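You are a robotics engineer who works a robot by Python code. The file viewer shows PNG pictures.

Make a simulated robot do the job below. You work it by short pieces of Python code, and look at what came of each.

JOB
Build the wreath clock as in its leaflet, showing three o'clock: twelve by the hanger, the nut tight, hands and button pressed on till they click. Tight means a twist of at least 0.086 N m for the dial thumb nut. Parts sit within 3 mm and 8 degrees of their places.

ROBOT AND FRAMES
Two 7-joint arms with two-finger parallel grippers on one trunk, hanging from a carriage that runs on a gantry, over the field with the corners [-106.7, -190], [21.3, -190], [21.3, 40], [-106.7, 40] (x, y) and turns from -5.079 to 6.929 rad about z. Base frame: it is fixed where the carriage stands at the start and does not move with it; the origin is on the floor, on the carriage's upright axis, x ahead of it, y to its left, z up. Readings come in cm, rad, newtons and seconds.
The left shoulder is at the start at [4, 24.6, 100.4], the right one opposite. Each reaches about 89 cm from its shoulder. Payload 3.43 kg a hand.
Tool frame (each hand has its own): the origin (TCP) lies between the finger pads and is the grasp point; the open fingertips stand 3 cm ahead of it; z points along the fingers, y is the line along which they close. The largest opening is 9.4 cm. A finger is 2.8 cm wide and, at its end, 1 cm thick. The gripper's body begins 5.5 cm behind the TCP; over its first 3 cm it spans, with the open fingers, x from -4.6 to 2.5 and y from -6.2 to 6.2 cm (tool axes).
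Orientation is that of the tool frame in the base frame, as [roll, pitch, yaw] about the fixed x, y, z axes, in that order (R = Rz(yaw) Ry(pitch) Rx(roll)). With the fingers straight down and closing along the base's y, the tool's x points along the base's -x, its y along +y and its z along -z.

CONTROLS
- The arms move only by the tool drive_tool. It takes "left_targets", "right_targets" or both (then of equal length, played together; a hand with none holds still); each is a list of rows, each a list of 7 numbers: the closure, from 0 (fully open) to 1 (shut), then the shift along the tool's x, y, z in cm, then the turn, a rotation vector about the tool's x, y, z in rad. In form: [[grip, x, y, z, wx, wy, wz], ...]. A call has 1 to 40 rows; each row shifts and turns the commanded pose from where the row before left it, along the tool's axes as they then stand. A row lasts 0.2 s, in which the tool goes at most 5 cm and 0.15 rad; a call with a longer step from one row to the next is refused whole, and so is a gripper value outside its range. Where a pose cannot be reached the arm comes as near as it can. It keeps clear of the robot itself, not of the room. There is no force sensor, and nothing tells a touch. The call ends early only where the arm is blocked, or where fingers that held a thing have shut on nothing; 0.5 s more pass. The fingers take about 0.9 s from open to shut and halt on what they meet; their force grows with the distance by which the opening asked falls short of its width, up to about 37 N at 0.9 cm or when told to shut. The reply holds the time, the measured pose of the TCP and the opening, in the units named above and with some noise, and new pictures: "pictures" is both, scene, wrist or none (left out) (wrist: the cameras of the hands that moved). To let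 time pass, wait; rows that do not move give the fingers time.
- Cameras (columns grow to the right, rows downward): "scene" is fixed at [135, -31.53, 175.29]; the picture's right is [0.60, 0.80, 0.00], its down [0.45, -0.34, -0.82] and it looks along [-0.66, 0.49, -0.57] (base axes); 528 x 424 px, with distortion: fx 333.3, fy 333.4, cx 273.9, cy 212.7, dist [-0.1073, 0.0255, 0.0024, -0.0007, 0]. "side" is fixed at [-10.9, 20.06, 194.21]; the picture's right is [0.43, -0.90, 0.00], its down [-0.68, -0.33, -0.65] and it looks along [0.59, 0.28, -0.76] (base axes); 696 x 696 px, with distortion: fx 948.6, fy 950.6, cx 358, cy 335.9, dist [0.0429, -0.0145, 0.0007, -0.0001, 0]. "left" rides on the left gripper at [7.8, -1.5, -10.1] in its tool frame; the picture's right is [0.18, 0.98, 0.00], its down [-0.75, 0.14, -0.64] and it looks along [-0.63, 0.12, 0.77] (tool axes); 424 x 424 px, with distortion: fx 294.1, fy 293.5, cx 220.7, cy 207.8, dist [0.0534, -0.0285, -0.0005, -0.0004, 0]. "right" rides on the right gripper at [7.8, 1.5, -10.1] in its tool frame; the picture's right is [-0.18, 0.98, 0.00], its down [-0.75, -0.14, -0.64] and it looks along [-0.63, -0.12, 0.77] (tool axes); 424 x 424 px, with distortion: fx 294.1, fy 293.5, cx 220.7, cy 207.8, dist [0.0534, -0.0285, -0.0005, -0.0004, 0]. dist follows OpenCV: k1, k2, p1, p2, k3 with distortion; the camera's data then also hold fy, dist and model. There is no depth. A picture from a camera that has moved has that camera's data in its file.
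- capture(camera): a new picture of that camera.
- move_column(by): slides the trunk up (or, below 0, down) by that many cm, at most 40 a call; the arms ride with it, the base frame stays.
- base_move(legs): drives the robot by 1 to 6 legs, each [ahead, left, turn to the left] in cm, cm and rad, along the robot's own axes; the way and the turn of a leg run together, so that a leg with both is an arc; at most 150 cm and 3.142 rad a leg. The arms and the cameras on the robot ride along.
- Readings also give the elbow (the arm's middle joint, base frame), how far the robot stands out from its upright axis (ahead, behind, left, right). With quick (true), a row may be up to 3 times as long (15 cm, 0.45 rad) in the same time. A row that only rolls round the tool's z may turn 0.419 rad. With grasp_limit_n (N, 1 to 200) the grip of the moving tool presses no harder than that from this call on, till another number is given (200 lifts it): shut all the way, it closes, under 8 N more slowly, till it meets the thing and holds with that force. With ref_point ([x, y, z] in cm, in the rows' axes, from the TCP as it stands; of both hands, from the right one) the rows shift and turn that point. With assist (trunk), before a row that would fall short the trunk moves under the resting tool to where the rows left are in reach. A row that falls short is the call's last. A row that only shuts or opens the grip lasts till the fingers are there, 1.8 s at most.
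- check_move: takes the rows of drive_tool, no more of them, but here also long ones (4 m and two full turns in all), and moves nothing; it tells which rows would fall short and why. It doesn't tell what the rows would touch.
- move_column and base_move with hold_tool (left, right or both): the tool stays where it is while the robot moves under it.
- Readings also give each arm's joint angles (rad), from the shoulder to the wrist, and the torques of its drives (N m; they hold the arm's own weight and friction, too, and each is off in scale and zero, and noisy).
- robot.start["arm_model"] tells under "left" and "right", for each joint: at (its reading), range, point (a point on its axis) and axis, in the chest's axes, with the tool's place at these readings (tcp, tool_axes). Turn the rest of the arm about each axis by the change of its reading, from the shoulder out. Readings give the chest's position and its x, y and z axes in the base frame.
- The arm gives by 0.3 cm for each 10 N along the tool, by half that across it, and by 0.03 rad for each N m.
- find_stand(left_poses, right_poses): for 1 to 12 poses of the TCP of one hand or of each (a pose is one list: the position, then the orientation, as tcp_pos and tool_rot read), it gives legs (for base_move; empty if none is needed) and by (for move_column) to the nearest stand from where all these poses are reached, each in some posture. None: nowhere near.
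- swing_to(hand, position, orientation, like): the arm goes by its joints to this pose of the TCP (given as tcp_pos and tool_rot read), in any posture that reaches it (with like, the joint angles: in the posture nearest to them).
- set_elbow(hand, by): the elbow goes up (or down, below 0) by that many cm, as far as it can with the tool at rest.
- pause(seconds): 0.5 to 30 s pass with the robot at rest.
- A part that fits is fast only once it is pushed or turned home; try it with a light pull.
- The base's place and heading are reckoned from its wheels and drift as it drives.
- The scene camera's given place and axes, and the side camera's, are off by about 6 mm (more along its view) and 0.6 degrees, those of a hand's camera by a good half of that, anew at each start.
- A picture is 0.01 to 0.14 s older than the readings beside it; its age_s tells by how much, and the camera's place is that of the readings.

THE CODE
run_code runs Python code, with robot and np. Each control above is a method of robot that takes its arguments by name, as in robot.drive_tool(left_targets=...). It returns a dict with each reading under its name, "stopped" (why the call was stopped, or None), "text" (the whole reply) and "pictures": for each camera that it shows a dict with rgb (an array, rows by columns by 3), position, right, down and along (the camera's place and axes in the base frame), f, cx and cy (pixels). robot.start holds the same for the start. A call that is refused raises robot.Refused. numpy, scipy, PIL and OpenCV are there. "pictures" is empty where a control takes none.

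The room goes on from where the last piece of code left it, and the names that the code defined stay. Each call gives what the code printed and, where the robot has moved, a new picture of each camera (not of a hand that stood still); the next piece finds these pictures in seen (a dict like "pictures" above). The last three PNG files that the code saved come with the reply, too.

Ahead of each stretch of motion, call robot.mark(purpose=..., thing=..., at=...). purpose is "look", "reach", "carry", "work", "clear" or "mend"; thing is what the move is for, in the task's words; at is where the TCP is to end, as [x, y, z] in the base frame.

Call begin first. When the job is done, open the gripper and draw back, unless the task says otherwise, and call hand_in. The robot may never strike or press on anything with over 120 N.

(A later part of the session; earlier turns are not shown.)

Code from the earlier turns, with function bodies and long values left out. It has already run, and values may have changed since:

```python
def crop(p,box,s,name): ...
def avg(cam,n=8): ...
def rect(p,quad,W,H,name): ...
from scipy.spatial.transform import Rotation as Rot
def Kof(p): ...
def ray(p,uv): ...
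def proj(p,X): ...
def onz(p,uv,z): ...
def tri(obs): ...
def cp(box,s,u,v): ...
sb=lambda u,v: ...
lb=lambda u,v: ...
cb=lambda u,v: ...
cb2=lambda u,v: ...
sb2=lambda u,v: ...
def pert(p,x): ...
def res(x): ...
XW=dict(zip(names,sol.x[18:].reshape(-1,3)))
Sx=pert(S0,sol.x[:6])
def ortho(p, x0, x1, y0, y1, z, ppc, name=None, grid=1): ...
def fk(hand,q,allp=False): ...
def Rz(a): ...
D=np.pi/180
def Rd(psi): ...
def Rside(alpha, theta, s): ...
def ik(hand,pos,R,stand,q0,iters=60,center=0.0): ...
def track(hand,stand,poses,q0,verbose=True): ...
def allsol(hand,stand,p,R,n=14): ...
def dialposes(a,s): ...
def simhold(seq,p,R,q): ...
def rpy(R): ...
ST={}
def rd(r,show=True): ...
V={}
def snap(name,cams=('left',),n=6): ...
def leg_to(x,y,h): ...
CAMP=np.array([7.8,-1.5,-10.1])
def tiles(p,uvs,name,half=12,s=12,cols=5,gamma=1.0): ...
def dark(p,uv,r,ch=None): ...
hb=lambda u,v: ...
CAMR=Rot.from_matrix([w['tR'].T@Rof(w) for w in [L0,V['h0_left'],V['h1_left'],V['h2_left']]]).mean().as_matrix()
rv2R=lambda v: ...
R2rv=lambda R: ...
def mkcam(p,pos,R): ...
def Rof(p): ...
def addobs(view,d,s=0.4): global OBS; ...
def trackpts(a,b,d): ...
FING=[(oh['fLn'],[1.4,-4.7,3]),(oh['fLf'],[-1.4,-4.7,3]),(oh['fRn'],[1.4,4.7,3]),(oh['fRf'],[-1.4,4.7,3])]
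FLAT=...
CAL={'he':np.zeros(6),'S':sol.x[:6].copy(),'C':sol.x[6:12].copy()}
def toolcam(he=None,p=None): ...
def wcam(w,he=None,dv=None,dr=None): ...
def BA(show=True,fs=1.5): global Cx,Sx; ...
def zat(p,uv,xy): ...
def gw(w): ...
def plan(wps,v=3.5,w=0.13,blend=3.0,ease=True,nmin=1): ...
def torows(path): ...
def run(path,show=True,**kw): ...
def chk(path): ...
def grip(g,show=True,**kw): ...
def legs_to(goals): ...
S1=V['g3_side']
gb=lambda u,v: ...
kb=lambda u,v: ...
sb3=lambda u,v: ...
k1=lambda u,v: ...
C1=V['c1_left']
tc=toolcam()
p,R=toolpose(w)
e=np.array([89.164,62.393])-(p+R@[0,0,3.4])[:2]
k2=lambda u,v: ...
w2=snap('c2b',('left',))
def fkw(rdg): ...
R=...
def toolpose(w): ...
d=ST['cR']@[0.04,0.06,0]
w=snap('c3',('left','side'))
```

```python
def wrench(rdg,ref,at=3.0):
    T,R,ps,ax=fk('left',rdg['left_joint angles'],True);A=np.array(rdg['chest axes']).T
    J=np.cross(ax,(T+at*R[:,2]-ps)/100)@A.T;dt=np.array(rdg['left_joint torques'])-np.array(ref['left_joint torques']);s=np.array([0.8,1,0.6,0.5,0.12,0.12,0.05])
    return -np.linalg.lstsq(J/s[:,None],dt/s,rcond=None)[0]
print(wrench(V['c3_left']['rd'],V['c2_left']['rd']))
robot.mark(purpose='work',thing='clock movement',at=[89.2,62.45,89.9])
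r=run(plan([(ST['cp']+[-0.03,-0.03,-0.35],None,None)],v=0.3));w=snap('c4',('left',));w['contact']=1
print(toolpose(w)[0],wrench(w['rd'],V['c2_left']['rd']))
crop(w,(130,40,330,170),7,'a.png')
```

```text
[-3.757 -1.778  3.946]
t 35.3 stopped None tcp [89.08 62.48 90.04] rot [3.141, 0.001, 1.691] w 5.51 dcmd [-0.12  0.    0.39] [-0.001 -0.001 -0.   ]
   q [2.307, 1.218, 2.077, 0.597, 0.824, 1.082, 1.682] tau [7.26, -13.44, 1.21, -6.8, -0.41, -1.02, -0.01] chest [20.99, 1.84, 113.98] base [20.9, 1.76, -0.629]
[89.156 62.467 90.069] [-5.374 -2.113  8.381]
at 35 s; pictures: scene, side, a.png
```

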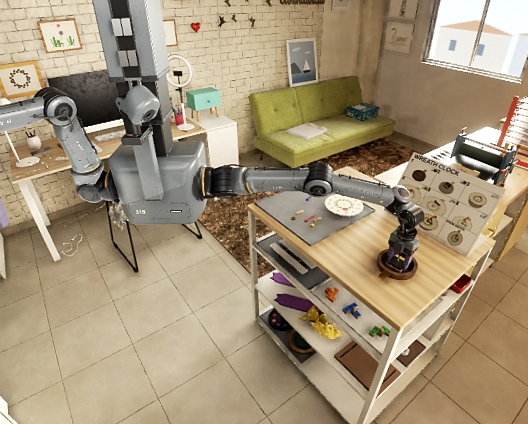

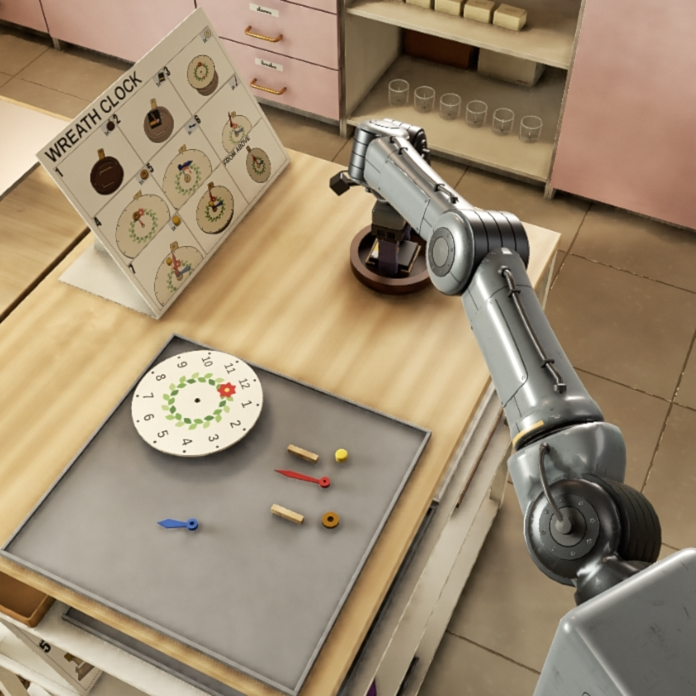

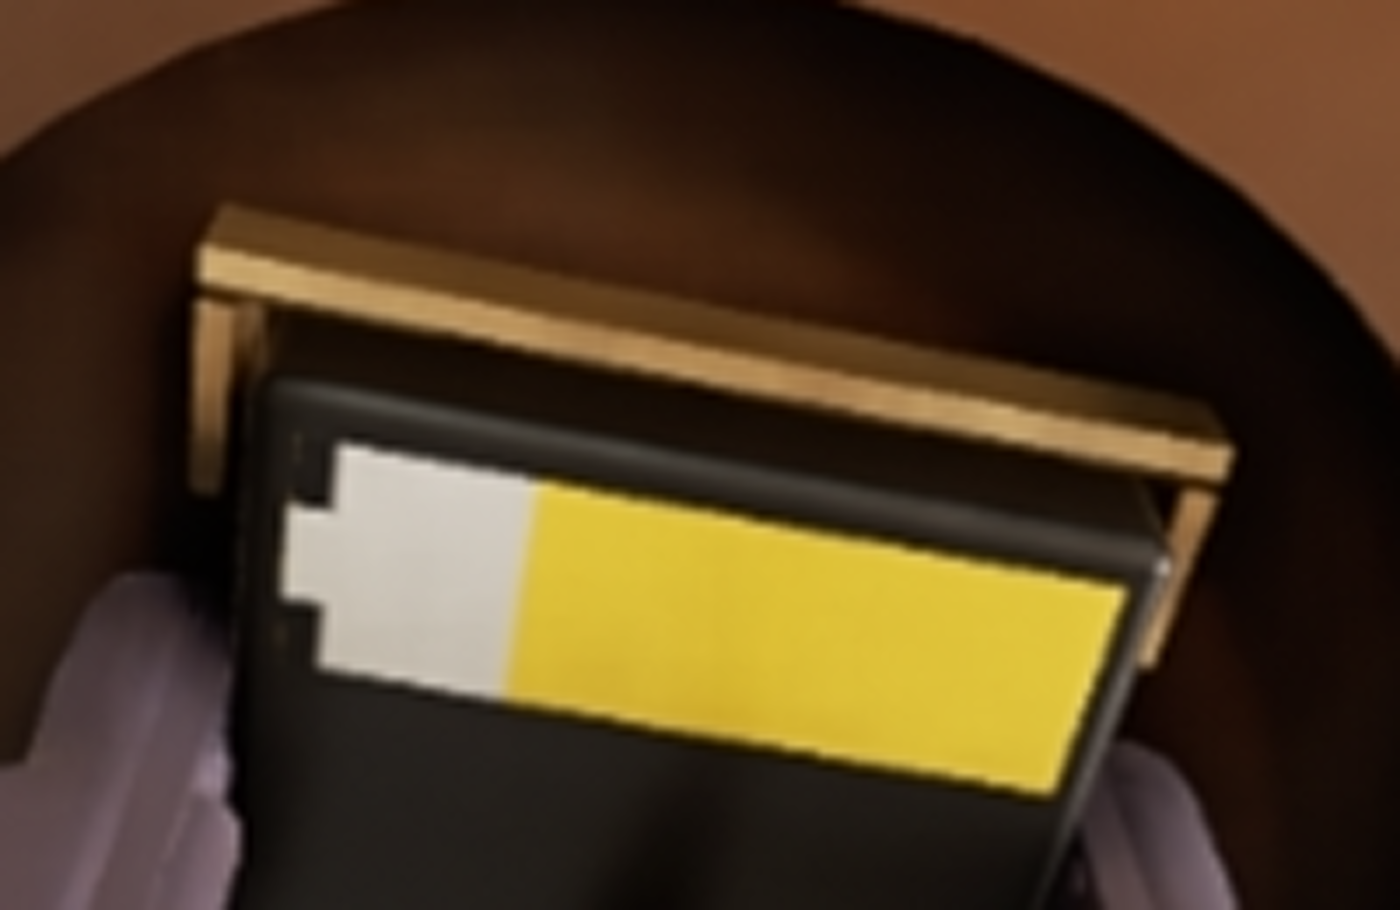

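```python
robot.mark(purpose='clear',thing='clock movement',at=[89.15,62.45,97.0])
p1=np.array([89.17,62.45,90.07]);Rk=ST['cR'];g=gw(6.9)
path=[(p1,Rk,1.0),(p1,Rk,g),(p1,Rk,g),(p1,Rk,g)]
r=run(path);w=snap('c5',('left',))
if r['left_width']>6.3:
    r=run(plan([([89.15,62.45,97.0],None,None)],v=2.5));w=snap('c6',('left','side','scene'))
    crop(w,(90,0,350,260),5,'a.png')
```

```text
t 36.5 stopped None tcp [89.32 62.3  89.95] rot [3.141, 0.001, 1.691] w 6.91 dcmd [ 0.15 -0.15 -0.12] [-0.001 -0.001 -0.   ]
   q [2.307, 1.218, 2.079, 0.597, 0.82, 1.084, 1.681] tau [7.79, -14.99, 0.43, -7.55, -0.09, 0.21, 0.0] chest [21.01, 1.8, 113.97] base [20.91, 1.76, -0.629]
t 37.9 stopped None tcp [89.19 62.37 97.05] rot [3.141, 0.001, 1.691] w 6.91 dcmd [ 0.04 -0.08  0.05] [-0.001 -0.001 -0.   ]
   q [2.541, 1.176, 1.925, 0.562, 0.894, 1.22, 1.744] tau [7.52, -17.54, 1.22, -8.2, -0.14, 0.26, -0.08] chest [21.01, 1.8, 113.93] base [20.91, 1.76, -0.629]
at 38 s; pictures: scene, left, side, a.png
```

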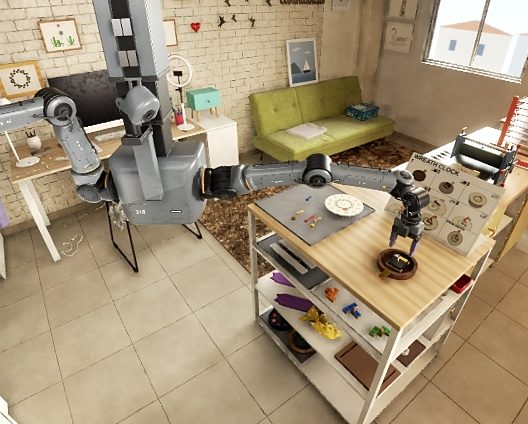

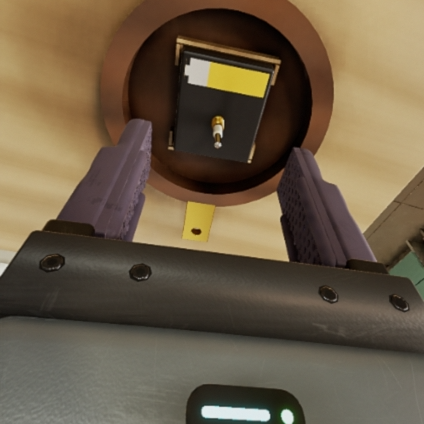

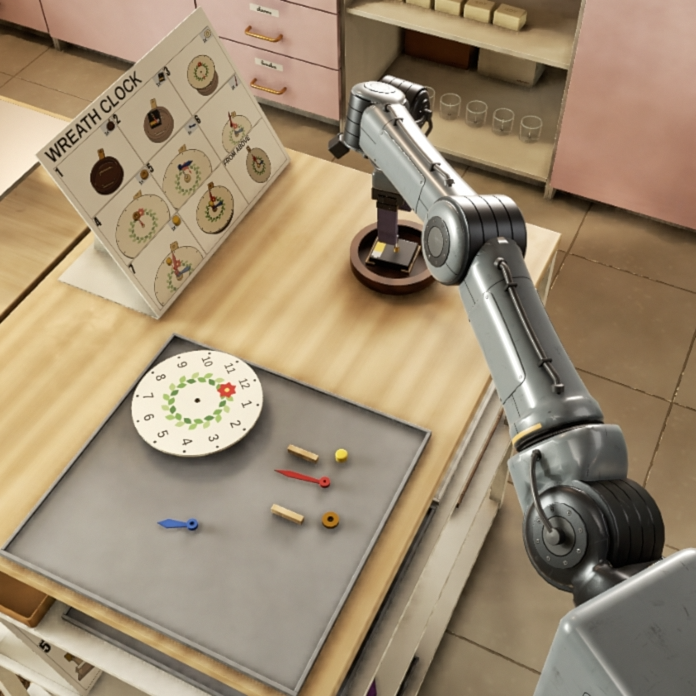

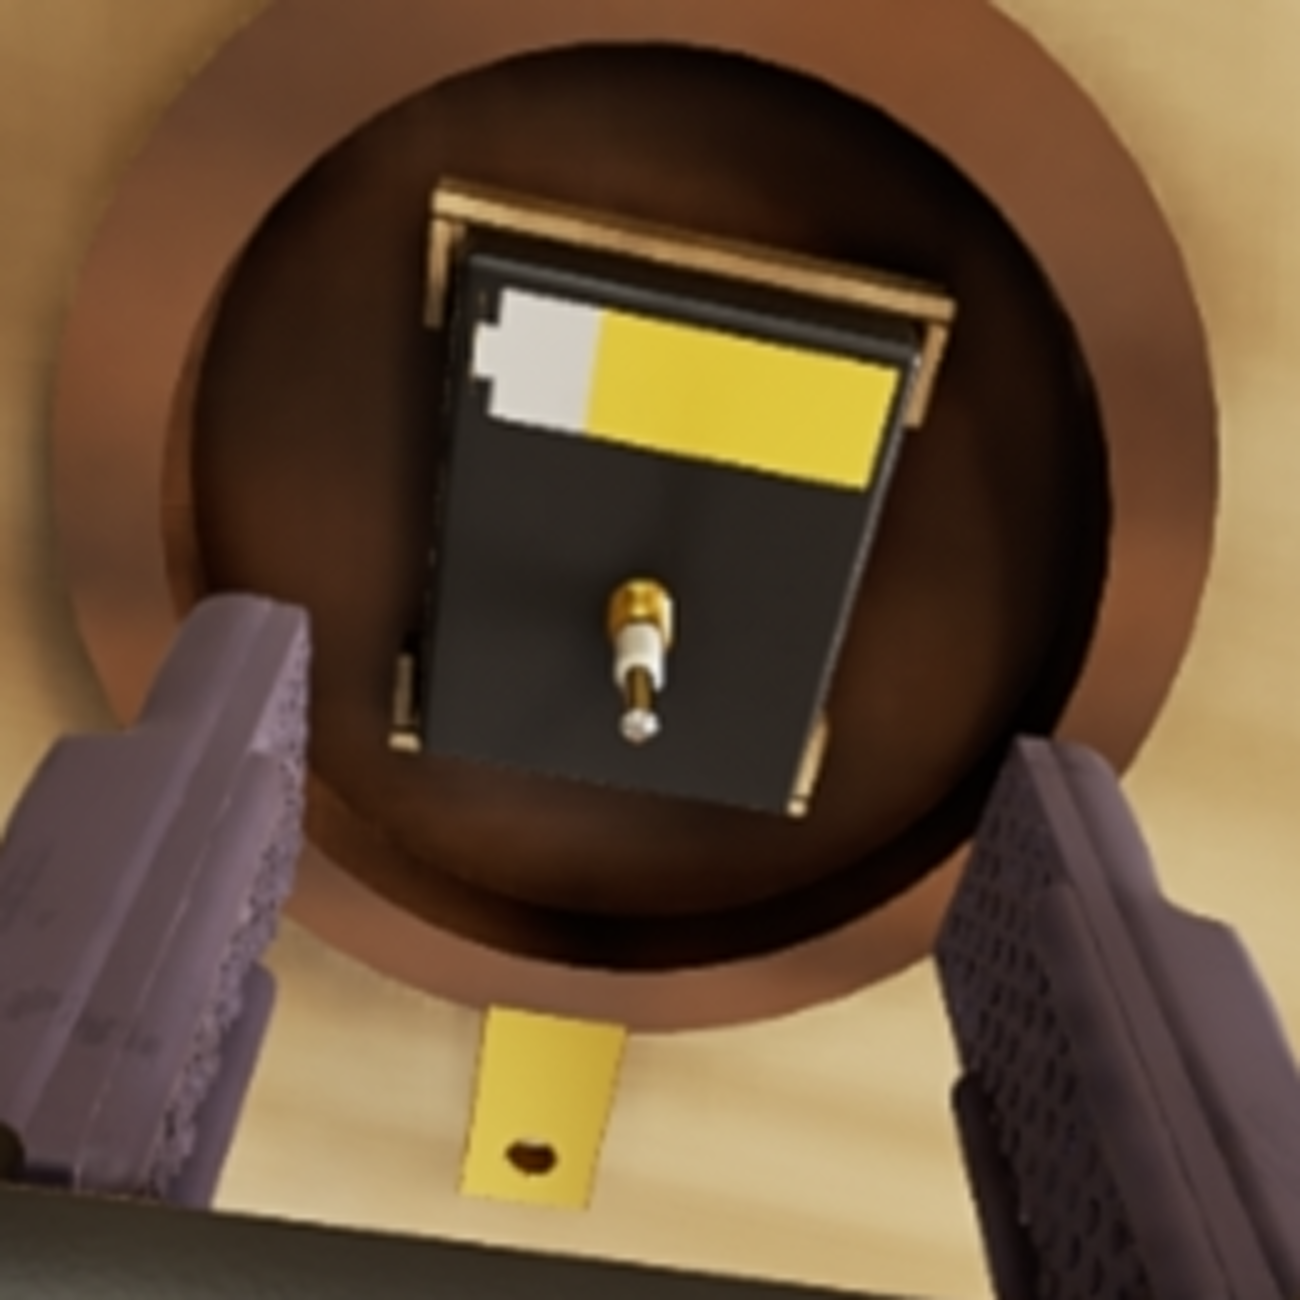

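```python
k6=lambda u,v:cp((90,0),5,u,v);C6=V['c6_left']
addobs('c6_left',{'b1':k6(941,309),'b2':k6(447,205),'b3':k6(798,806),'hang':dark(C6,k6(531,1157),7),'Y1':k6(898,373),'Y2':k6(863,491),'Y3':k6(601,309),'Y4':k6(584,434),'TIP':k6(639,725)})
addobs('c5_left',{'b1':k2(1211,461),'b2':k2(218,266),'Y1':k2(1130,592),'Y2':k2(1053,798),'Y3':k2(538,479),'Y4':k2(502,700),'TIP':(217.6,227.3)})
addobs('c2_left',{'b1':k2(1189,370),'b2':k2(258,183)})
FLAT.append(['Y1','Y2','Y3','Y4'])
BA(['b1','b2','Y1','Y2','Y3','Y4','TIP','hang','y1','dialhole','d3','d6','d9','nut','red','blue','btn','trayA'])
cg=CAL['cams']['g0_left'];zb=XW['y1'][2];q16=lambda u,v:cp((190,165),16,u,v)
def wid(cam,a,b,X):
    d1=ray(cam,a)[1];d2=ray(cam,b)[1];return np.arccos(d1@d2)*np.linalg.norm(X-cam['position'])
Pn=onz(cg,q16(435,163),zb);hd=Pn-cg['position'];hd[2]=0;hd/=np.linalg.norm(hd)
db=wid(cg,q16(283,350),q16(585,350),Pn+hd*0.4+[0,0,.4]);ax=Pn+hd*db/2
dw=wid(cg,q16(318,650),q16(538,650),ax+[0,0,1.9]);dm=wid(cg,q16(355,930),q16(497,930),ax+[0,0,3.2])
mc=np.mean([XW[k] for k in ['m1','m2','m3','m4']],0)
print('dia',db,dw,dm,'axis',ax,Rd(-12.85).T@(ax-mc))
for n,uv,rr in [('bush top',(425,315),db/2),('white base',(428,405),dw/2),('white top',(425,595),dw/2),('min base',(428,652),dm/2),('tip ring',(422,1005),0),('tip far',(420,1068),-0.08)]: print(n,zat(cg,q16(*uv),ax-hd*rr)-zb)
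# gripper body in the side picture at the start (tool frame)
cs=CAL['cams']['s_left'];q5=lambda u,v:cp((235,235),5,u,v)
def tp_(cam,c,uv,axis,val):
    o,d=ray(cam,uv);o=c['TR'].T@(o-c['TP']);d=c['TR'].T@d;return o+d*(val-o[axis])/d[axis]
for n,uv,a,val in [('body R low',(607,1047),0,2.5),('body L low',(127,868),0,2.5),('hous R',(600,965),0,2.5),('hous L',(118,790),0,2.5),('hous top',(600,865),0,2.5),('fingtip',(672,1282),0,1.4),('fing step',(690,1215),0,1.4),('fing root',(712,1085),0,1.4),('cam1',(172,1138),0,9),('cam2',(315,1143),0,9),('cam3',(170,1003),0,9.5)]: print(n,tp_(Sx,cs,q5(*uv),a,val))
tc=toolcam()
for n,uv,a,val in [('body corner',(32,231),2,-5.5),('body corner',(412,269),2,-5.5),('fingR out tip',hb(965,622),0,1.4),('fingR before step',hb(1030,732),0,1.4),('step',hb(1097,757),0,1.4),('root',hb(1280,1060),0,1.4),('rail',hb(955,730),0,1.4)]:
    o,d=ray(tc,uv);print(n,o+d*(val-o[a])/d[a])
S1x=mkcam(S1,Sx['position'],Rof(Sx));ortho(S1x,38,64,46,87,88.8,32,'a.png',2)
```

```text
cost 65.3 n 225 he [-0.069  0.085 -0.033] [-0.002 -0.006 -0.003] sd [0.066 0.052 0.095 0.002 0.002 0.003]
S [-0.49  -0.311  0.232  0.001  0.004  0.001] C [-0.739  0.534 -0.849 -0.003 -0.004 -0.011] drift [ 0.04  -0.065  0.001  0.065 -0.084  0.002]
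fing [-0.1 -0.5  0.1  1.3  0.2 -1.3 -0.8  0.4]
   c0_left [ 0.015 -0.025  0.011 -0.    -0.     0.   ]
   c1_left [-0.007 -0.018 -0.024  0.     0.    -0.   ]
   c2_left [ 0.036 -0.032 -0.015 -0.    -0.    -0.   ]
   c5_left [-0.068  0.032 -0.009  0.    -0.     0.   ]
   c6_left [ 0.011  0.046  0.034  0.     0.    -0.   ]
   g0_left [ 0.01   0.013 -0.024 -0.     0.     0.   ]
   g2_left [-0.04  -0.02  -0.004 -0.     0.     0.   ]
   g3_left [-0.004  0.007 -0.     0.     0.     0.   ]
   h0_left [ 0.004 -0.007  0.013  0.    -0.    -0.   ]
   h1_left [-0.01  -0.005  0.019  0.     0.    -0.   ]
   h3_left [ 0.026  0.005  0.002 -0.    -0.001 -0.   ]
   s_left [ 0.006  0.012  0.001 -0.    -0.     0.001]
TIP [89.269 61.974 91.57 ] [0.05 0.1  0.14]
Y1 [91.327 65.713 88.359] [0.07 0.08 0.17]
Y2 [91.487 64.296 88.36 ] [0.07 0.08 0.17]
Y3 [87.739 65.305 88.36 ] [0.05 0.08 0.17]
Y4 [87.914 63.891 88.36 ] [0.05 0.09 0.17]
b1 [91.748 66.335 87.498] [0.06 0.07 0.12]
b2 [85.7   65.597 87.487] [0.05 0.06 0.12]
blue [34.102 65.62  86.938] [0.13 0.16 0.16]
btn [51.554 53.057 87.304] [0.24 0.16 0.39]
d3 [44.507 67.981 88.782] [0.13 0.13 0.14]
d6 [43.406 79.881 88.785] [0.14 0.15 0.14]
d9 [55.293 80.993 88.785] [0.14 0.14 0.14]
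dialhole [49.903 74.482 88.782] [0.13 0.13 0.14]
hang [90.467 51.441 88.394] [0.06 0.08 0.12]
nut [42.259 49.974 87.003] [0.12 0.13 0.11]
red [46.937 53.198 86.991] [0.11 0.12 0.12]
trayA [60.718 43.638 86.546] [0.12 0.09 0.27]
y1 [30.261 56.251 87.922] [0.12 0.15 0.12]
dia 0.904805625629279 0.6075928196413269 0.3627110675317093 axis [33.127 53.018 87.922] [-0.592  0.026  0.   ]
bush top 0.7806371450837588
white base 1.0141452812080587
white top 1.8770319288156259
min base 1.9729947804053012
tip ring 3.167115416994122
tip far 3.314733359615886
body R low [ 2.5   -4.834 -5.711]
body L low [ 2.5    4.618 -5.288]
hous R [ 2.5   -4.714 -8.053]
hous L [ 2.5    4.585 -7.581]
hous top [  2.5    -4.731 -10.869]
fingtip [ 1.4   -5.602  2.945]
fing step [ 1.4   -5.946  0.41 ]
fing root [ 1.4   -6.324 -4.034]
cam1 [ 9.    -0.236 -8.845]
cam2 [  9.     -2.93  -10.489]
cam3 [  9.5    -0.885 -13.676]
body corner [ 2.46  -4.572 -5.5  ]
body corner [ 2.8    4.328 -5.5  ]
fingR out tip [1.4   5.354 2.71 ]
fingR before step [1.4   5.394 0.381]
step [1.4   6.052 0.088]
root [ 1.4    5.972 -4.009]
rail [1.4   4.478 0.183]
at 38 s; pictures: a.png
```

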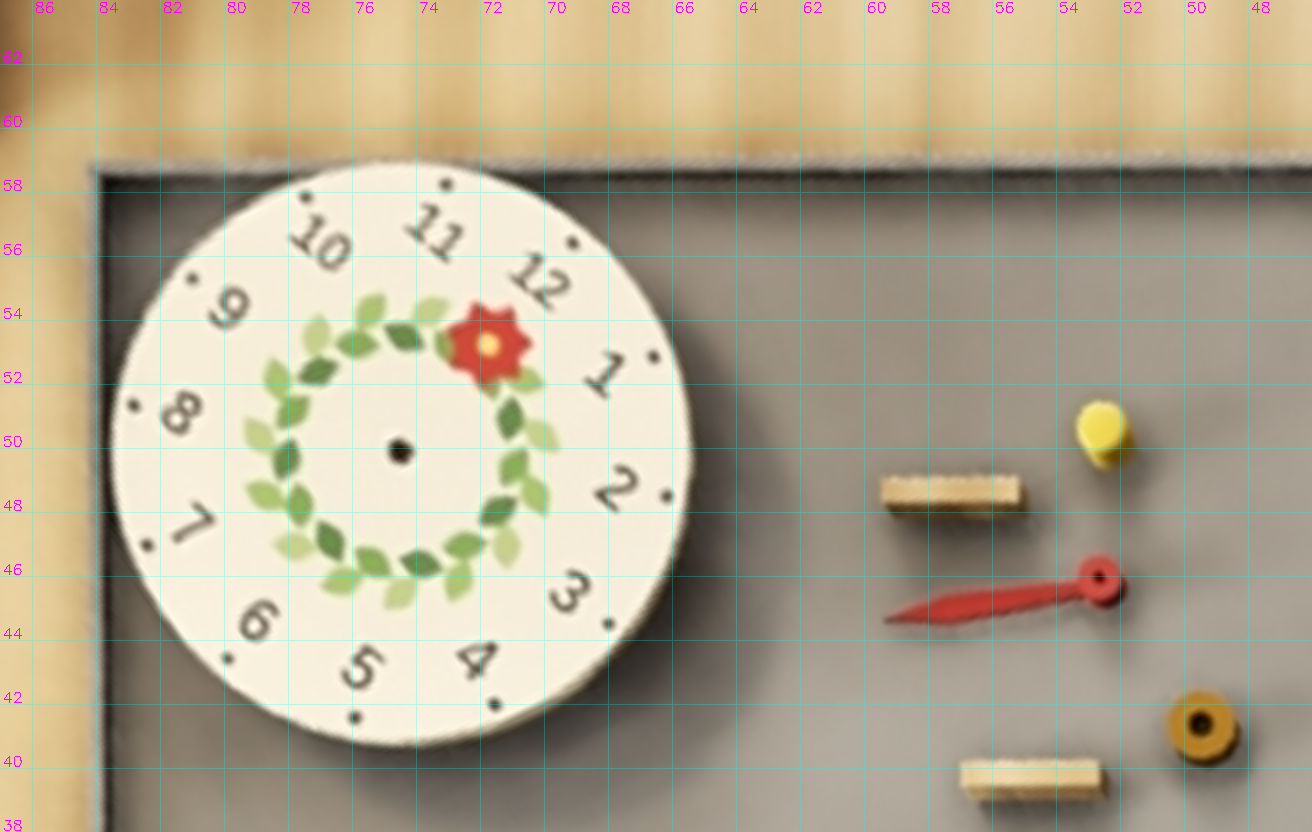

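```python
AL=112.;DC=np.array([49.9,74.48]);SH=np.array([89.25,61.99])
def hv(a): return np.array([np.cos(a*D),np.sin(a*D),0.])
def padpose(c,al,th,w,u,z,s=2.0):
    """pose with the point s behind the lower pad's tip at radial u, height z"""
    R=Rside(al,th,-1);P=np.r_[c,0]+hv(al)*u+[0,0,z]
    return P-R@np.array([0,w/2,3-s]),R
pre=padpose(DC,AL,27,2.1,-13.2,88.45);ins=padpose(DC,AL,27,2.1,-9.1,88.27);lif=padpose(DC,AL,10,2.1,-8.9,90.6)
print(pre[0],ins[0],lif[0])
def low(p,R,w=2.1):
    B=np.array([[x,y,z] for x in(-4.6,2.5) for y in(-4.9,4.9) for z in(-5.5,-11)]);F=np.array([[x,y,3] for x in(-1.4,1.4) for y in(-w/2-1,w/2+1)])
    return (p+B@R.T)[:,2].min().round(2),(p+F@R.T)[:,2].min().round(2)
print(low(*pre),low(*ins),low(*lif))
up=padpose(DC,AL,5,0.35,-9.1,94);ov=padpose(SH,AL-43.8,7,0.35,-9.1,94);dn=padpose(SH,AL-43.8,7,0.35,-9.1,90.4);rel=padpose(SH,AL-43.8,25,2.1,-10,88.2)
wp=[(pre[0]+[5,-2,5],Rside(AL,33,-1),gw(2.1)),(pre[0],pre[1],None)]
path=plan(wp);chk(path)
full=plan(wp+[(a,b,None) for a,b in (ins,lif,up,ov,dn,rel)]);chk(full)
stand=(21.0,1.8,-35.65,113.95)
track('left',stand,[(str(i),p,R) for i,(p,R,g) in enumerate(full)][::3],ST['r']['left_joint angles'])
print([low(p,R,9.4*(1-g)) for p,R,g in path][-6:])
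```

```text
[55.    61.857 89.84 ] [53.464 65.658 89.66 ] [53.535 65.484 91.808]
(np.float64(87.97), np.float64(86.65)) (np.float64(87.79), np.float64(86.47)) (np.float64(87.94), np.float64(89.27))
check: 17 every row is in reach
check: 34 every row is in reach
  0        [2.53 1.14 1.88 0.63 0.89 1.18 1.71] err 0.000 m 0.43 [ 63.  41. 123.]
  3        [2.3  0.88 1.68 1.03 0.97 0.95 1.41] err 0.000 m 0.50 [ 67.  34. 126.]
  6        [1.99 0.64 1.6  1.43 0.88 0.71 0.95] err 0.000 m 0.58 [ 71.  24. 124.]
  9        [1.68 0.44 1.58 1.78 0.8  0.43 0.56] err 0.000 m 0.66 [ 72.  16. 117.]
  12       [1.37 0.28 1.61 2.1  0.74 0.08 0.28] err 0.000 m 0.41 [ 71.  11. 107.]
  15       [ 1.    0.27  1.78  2.12  0.72 -0.16  0.46] err 0.000 m 0.40 [67. 14. 96.]
  18       [ 0.68  0.15  1.73  2.07  0.72 -0.06  0.73] err 0.000 m 0.44 [60. 14. 88.]
  21       [ 0.59  0.03  1.53  2.08  0.76 -0.05  0.77] err 0.000 m 0.43 [56. 12. 86.]
  24       [ 0.53 -0.01  1.32  2.03  0.81 -0.11  0.8 ] err 0.000 m 0.39 [55. 11. 85.]
  27       [ 0.46  0.03  1.12  1.91  0.85 -0.2   0.87] err 0.000 m 0.43 [54. 13. 84.]
  30       [ 0.41  0.06  1.03  1.79  0.87 -0.28  0.99] err 0.000 m 0.46 [53. 15. 84.]
  33       [ 0.61  0.08  1.13  1.8   0.97 -0.43  0.73] err 0.000 m 0.48 [58. 12. 87.]
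[(np.float64(94.59), np.float64(91.28)), (np.float64(94.07), np.float64(91.36)), (np.float64(92.88), np.float64(90.72)), (np.float64(90.6), np.float64(88.86)), (np.float64(88.63), np.float64(87.2)), (np.float64(87.97), np.float64(86.65))]
at 38 s; pictures: scene, side
```

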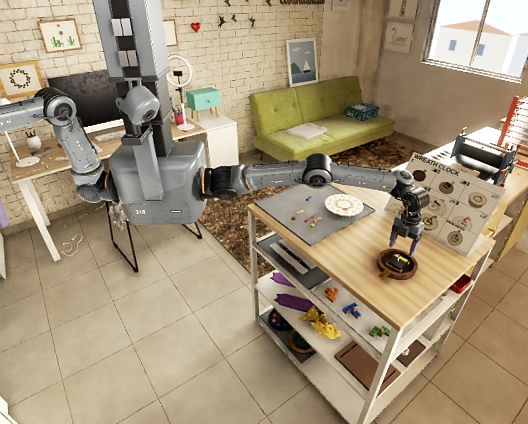

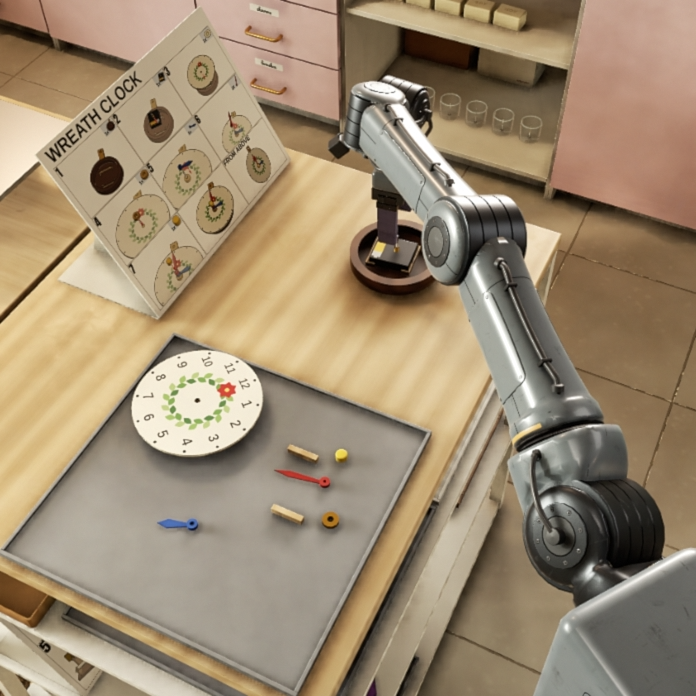

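```python
robot.mark(purpose='reach',thing='dial',at=[float(x) for x in ins[0]])
p0=pre[0]-hv(AL)*1.0+[0,0,2.2]
r=run(plan([(pre[0]+[7,-2.5,6],Rside(AL+1,35,-1),gw(2.1)),(p0,pre[1],None)]))
print(r['left_elbow'])
w=snap('d0',('left','side','scene'))
crop(V['d0_scene'],(245,150,425,290),7,'a.png')
```

```text
t 41.7 stopped None tcp [55.27 61.01 91.94] rot [-2.043, 0.001, 0.385] w 2.02 dcmd [-0.1   0.08 -0.1 ] [-0.001  0.001  0.001]
   q [0.988, 0.204, 1.676, 2.18, 0.834, -0.131, 0.429] tau [10.59, 7.45, -5.55, 4.09, -1.59, 0.55, 0.03] chest [21.01, 1.8, 113.96] base [20.91, 1.76, -0.629]
[66.13, 11.63, 95.94]
at 42 s; pictures: scene, left, side, a.png
```

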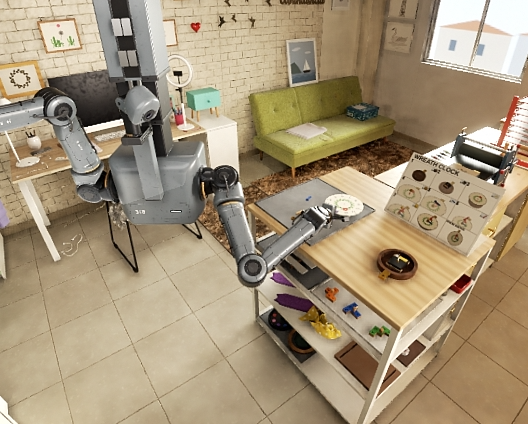

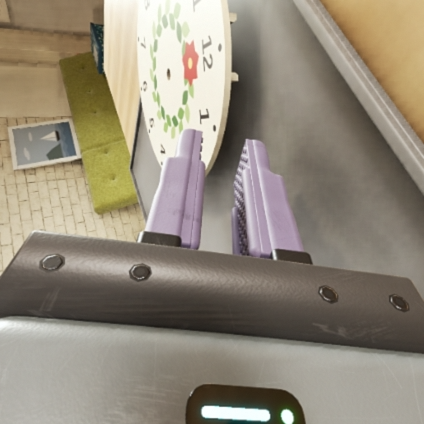

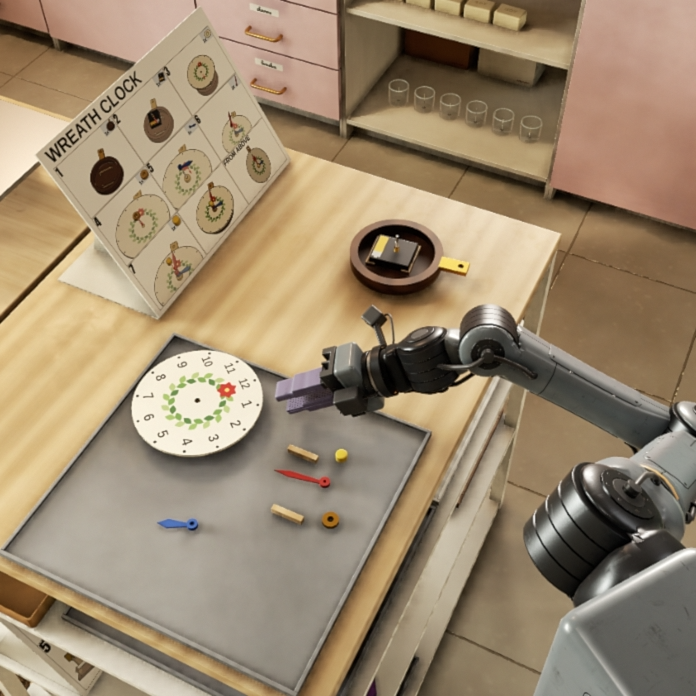

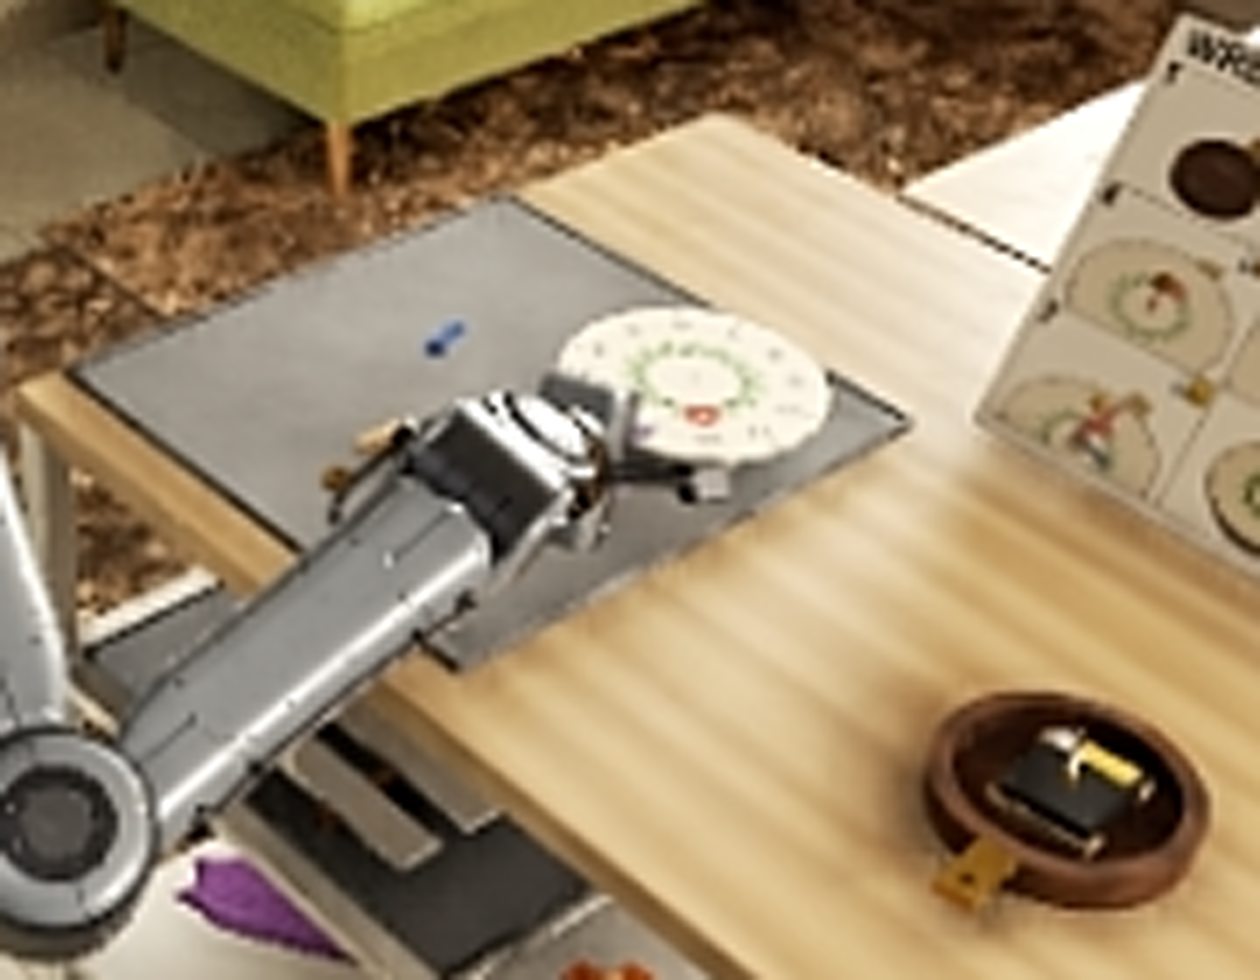

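```python
D0=V['d0_left']
crop(D0,(120,0,300,190),7,'a.png')
cw=wcam(D0)
for k in ['dialhole','flower','d2','d3','d4','d11']: print(k,proj(cw,XW[k]))
crop(V['d0_side'],(335,205,485,305),8,'b.png')
```

```text
dialhole [[171.281  73.967]]
flower [[193.515  61.742]]
d2 [[200.725 172.833]]
d3 [[180.857 180.607]]
d4 [[163.865 163.497]]
d11 [[210.463 -37.929]]
at 42 s; pictures: a.png, b.png
```

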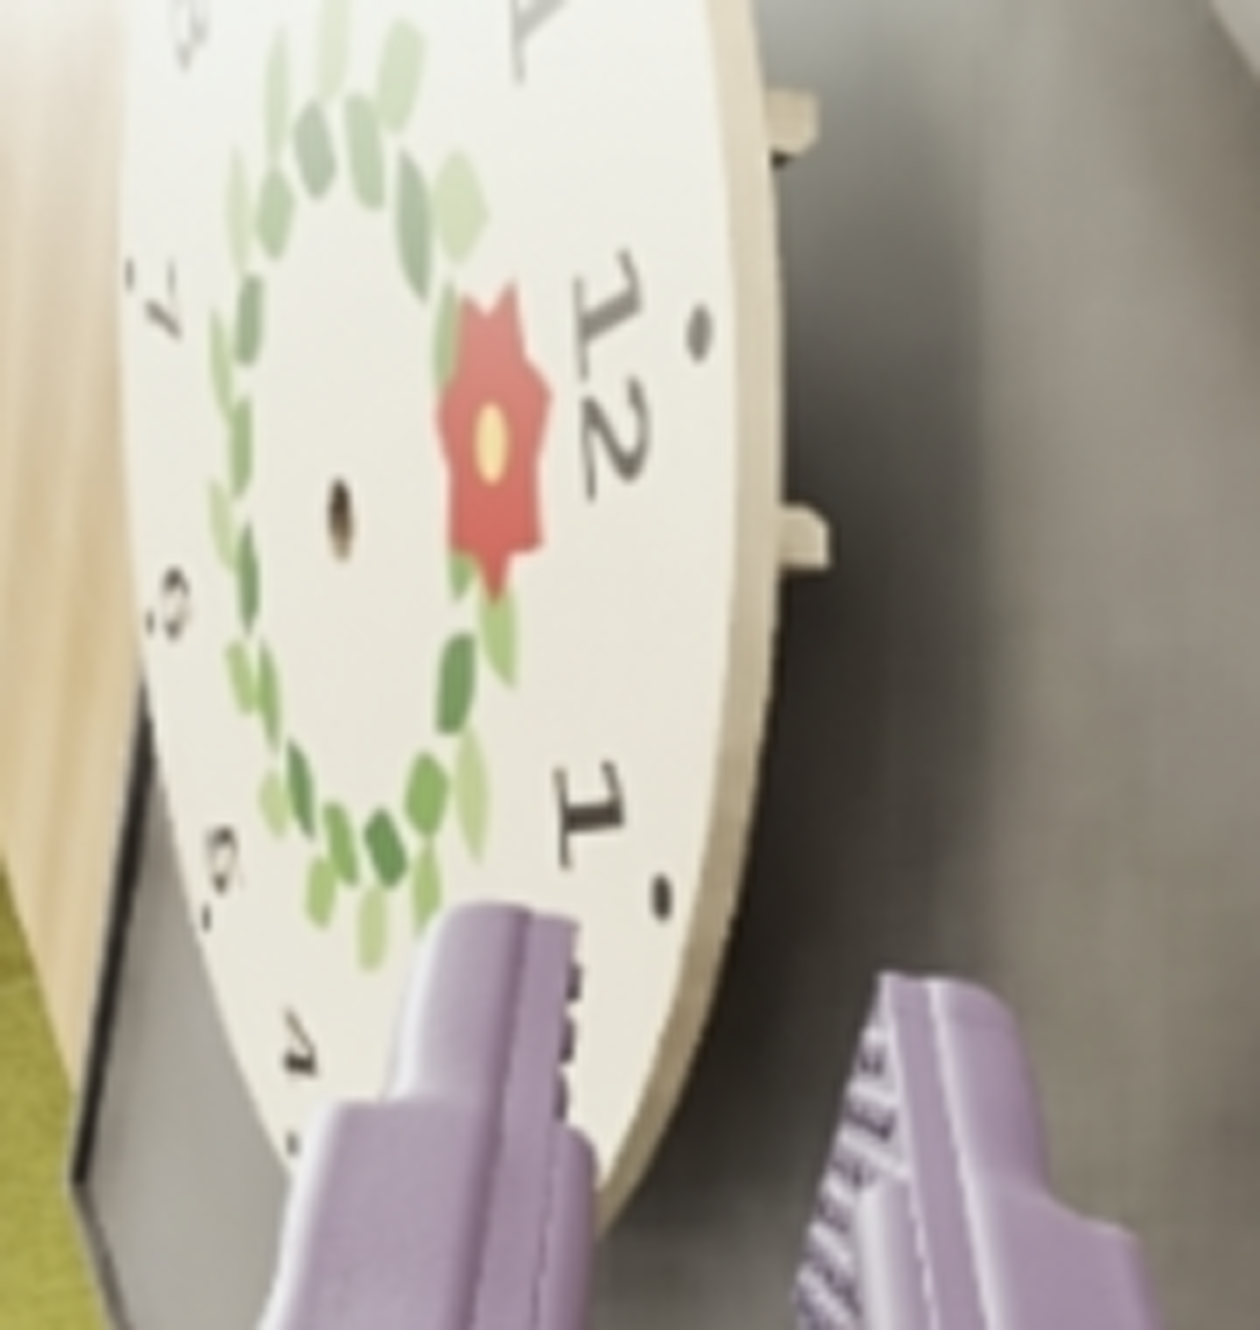

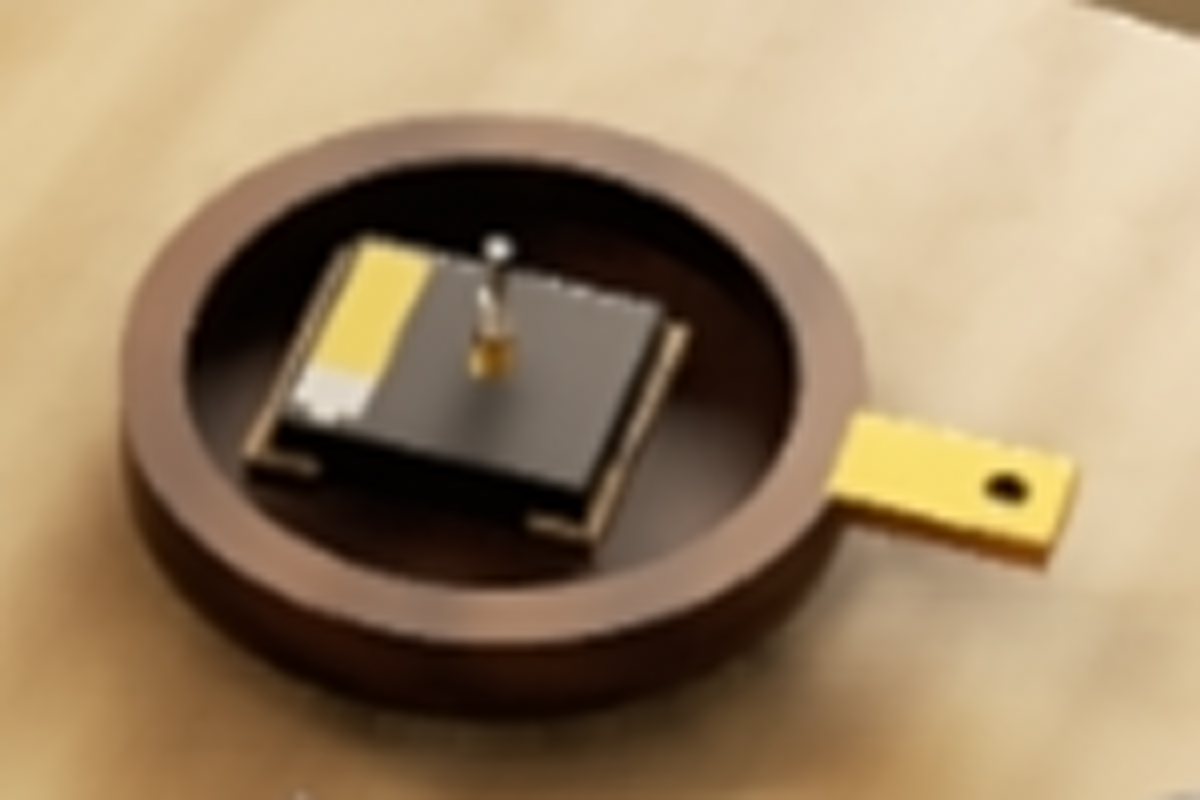

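```python
kd=lambda u,v:cp((120,0),7,u,v)
od={'dialhole':kd(341,520),'flower':kd(491,443),'d12':dark(D0,kd(700,333),5),'d1':dark(D0,kd(661,897),4),'d7':kd(130,272),'d6':kd(151,625),'d5':kd(206,917),'d4':kd(293,1145)}
addobs('d0_left',od,0.6)
addobs('S',{'d12':dark(S1,proj(Sx,[56.45,69.1,88.8])[0],2.7),'d1':dark(S1,proj(Sx,[52.9,66.55,88.8])[0],2.7),'TIP':sb3(497,249),'Y1':sb3(367,238),'Y2':sb3(435,257),'Y3':sb3(314,362),'Y4':sb3(381,381)})
FLAT[0]=['dialhole','flower']+['d%d'%i for i in range(1,13)]
FING+=[(kd(580,920),[1.4,-1.02,3]),(kd(880,972),[1.4,1.02,3])]
BA(['Y1','TIP','hang','y1','dialhole','d1','d3','d6','d9','d12','nut','red','blue','btn','trayA'])
cw=CAL['cams']['d0_left'];zd=XW['dialhole'][2]
for a,b in [((738,500),(783,500)),((715,800),(757,806)),((660,1060),(700,1068)),((722,150),(770,150))]:
    t=onz(cw,kd(*a),zd);print('rim',t,np.linalg.norm(t-XW['dialhole']),zd-zat(cw,kd(*b),t))
for uv in [(815,92),(818,140),(808,153),(812,505),(828,520),(830,567)]: print('batten',onz(cw,kd(*uv),86.15))
```

```text
cost 74.4 n 255 he [ 0.024  0.104 -0.184] [-0.002 -0.006 -0.002] sd [0.045 0.04  0.061 0.001 0.002 0.002]
S [-0.647 -0.092  0.351  0.     0.003  0.001] C [-0.733  0.554 -0.76  -0.002 -0.003 -0.011] drift [0.081 0.036 0.001 0.105 0.018 0.002]
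fing [ 0.5 -0.   0.6  1.2 -1.5 -1.3 -2.  -0.1  0.7 -0.3 -1.1 -0.5]
   c0_left [ 0.014 -0.016  0.009 -0.    -0.     0.   ]
   c1_left [-0.01  -0.017 -0.025  0.     0.    -0.   ]
   c2_left [ 0.034 -0.032 -0.015 -0.    -0.    -0.   ]
   c5_left [-0.069  0.031 -0.008  0.    -0.     0.   ]
   c6_left [ 0.01   0.046  0.033  0.     0.    -0.   ]
   d0_left [ 0.005 -0.012 -0.011  0.     0.    -0.   ]
   g0_left [ 0.011  0.013 -0.023 -0.     0.     0.   ]
   g2_left [-0.039 -0.018 -0.002 -0.     0.     0.   ]
   g3_left [-0.004  0.008 -0.     0.     0.     0.   ]
   h0_left [ 0.005 -0.012  0.017  0.    -0.    -0.   ]
   h1_left [-0.008 -0.008  0.022  0.     0.    -0.   ]
   h3_left [ 0.025  0.005  0.004 -0.    -0.001 -0.   ]
   s_left [ 0.004  0.022  0.003  0.    -0.     0.001]
TIP [89.268 62.061 91.716] [0.05 0.06 0.09]
Y1 [91.328 65.805 88.521] [0.05 0.05 0.09]
blue [34.054 65.743 87.112] [0.09 0.1  0.12]
btn [51.508 53.18  87.459] [0.23 0.13 0.38]
d1 [52.786 66.683 88.988] [0.06 0.06 0.06]
d12 [56.336 69.195 88.986] [0.05 0.07 0.06]
d3 [44.442 68.086 88.977] [0.07 0.07 0.06]
d6 [43.329 79.951 88.986] [0.07 0.08 0.06]
d9 [55.238 81.085 88.982] [0.06 0.08 0.06]
dialhole [49.853 74.591 88.974] [0.06 0.07 0.06]
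hang [90.453 51.542 88.551] [0.05 0.06 0.09]
nut [42.208 50.102 87.161] [0.09 0.07 0.08]
red [46.888 53.323 87.149] [0.09 0.07 0.08]
trayA [60.65  43.696 86.715] [0.11 0.09 0.25]
y1 [30.215 56.388 88.072] [0.1  0.09 0.09]
rim [55.9   67.922 88.974] 9.00245358425298 0.40783781620763193
rim [54.057 66.622 88.974] 9.010057707088244 0.4047971796842518
rim [51.687 65.74  88.974] 9.039551046463234 0.4077121448661529
rim [57.394 69.758 88.974] 8.956640209522256 0.4096547460545139
batten [56.023 73.023 86.15 ]
batten [55.797 72.708 86.15 ]
batten [55.626 72.782 86.15 ]
batten [53.659 70.604 86.15 ]
batten [53.762 70.287 86.15 ]
batten [53.505 69.959 86.15 ]
at 42 s; pictures: none, as the robot has not moved
```

```python
DC=XW['dialhole'][:2].copy();SH=XW['TIP'][:2].copy()
pre=padpose(DC,AL,27,2.05,-11.8,88.55);ins=padpose(DC,AL,27,2.05,-9.0,88.45)
print(low(*pre),low(*ins))
robot.mark(purpose='reach',thing='dial',at=[float(x) for x in ins[0]])
r=run(plan([(pre[0],pre[1],None),(ins[0],None,None)],v=1.0,blend=0.7))
print(r['left_elbow'])
w=snap('d1',('left','side','scene'))
crop(w,(120,0,300,190),7,'a.png')
```

```text
(np.float64(88.05), np.float64(86.73)) (np.float64(87.95), np.float64(86.63))
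t 43.9 stopped None tcp [53.42 65.93 89.86] rot [-2.043, 0.001, 0.385] w 2.02 dcmd [0.04 0.08 0.04] [-0.001  0.001  0.001]
   q [0.909, 0.332, 1.782, 2.063, 0.782, -0.211, 0.478] tau [7.96, 9.49, -5.74, 4.94, -1.51, 0.46, -0.02] chest [21.01, 1.8, 113.96] base [20.91, 1.76, -0.629]
[66.42, 16.84, 94.62]
at 44 s; pictures: scene, left, side, a.png
```

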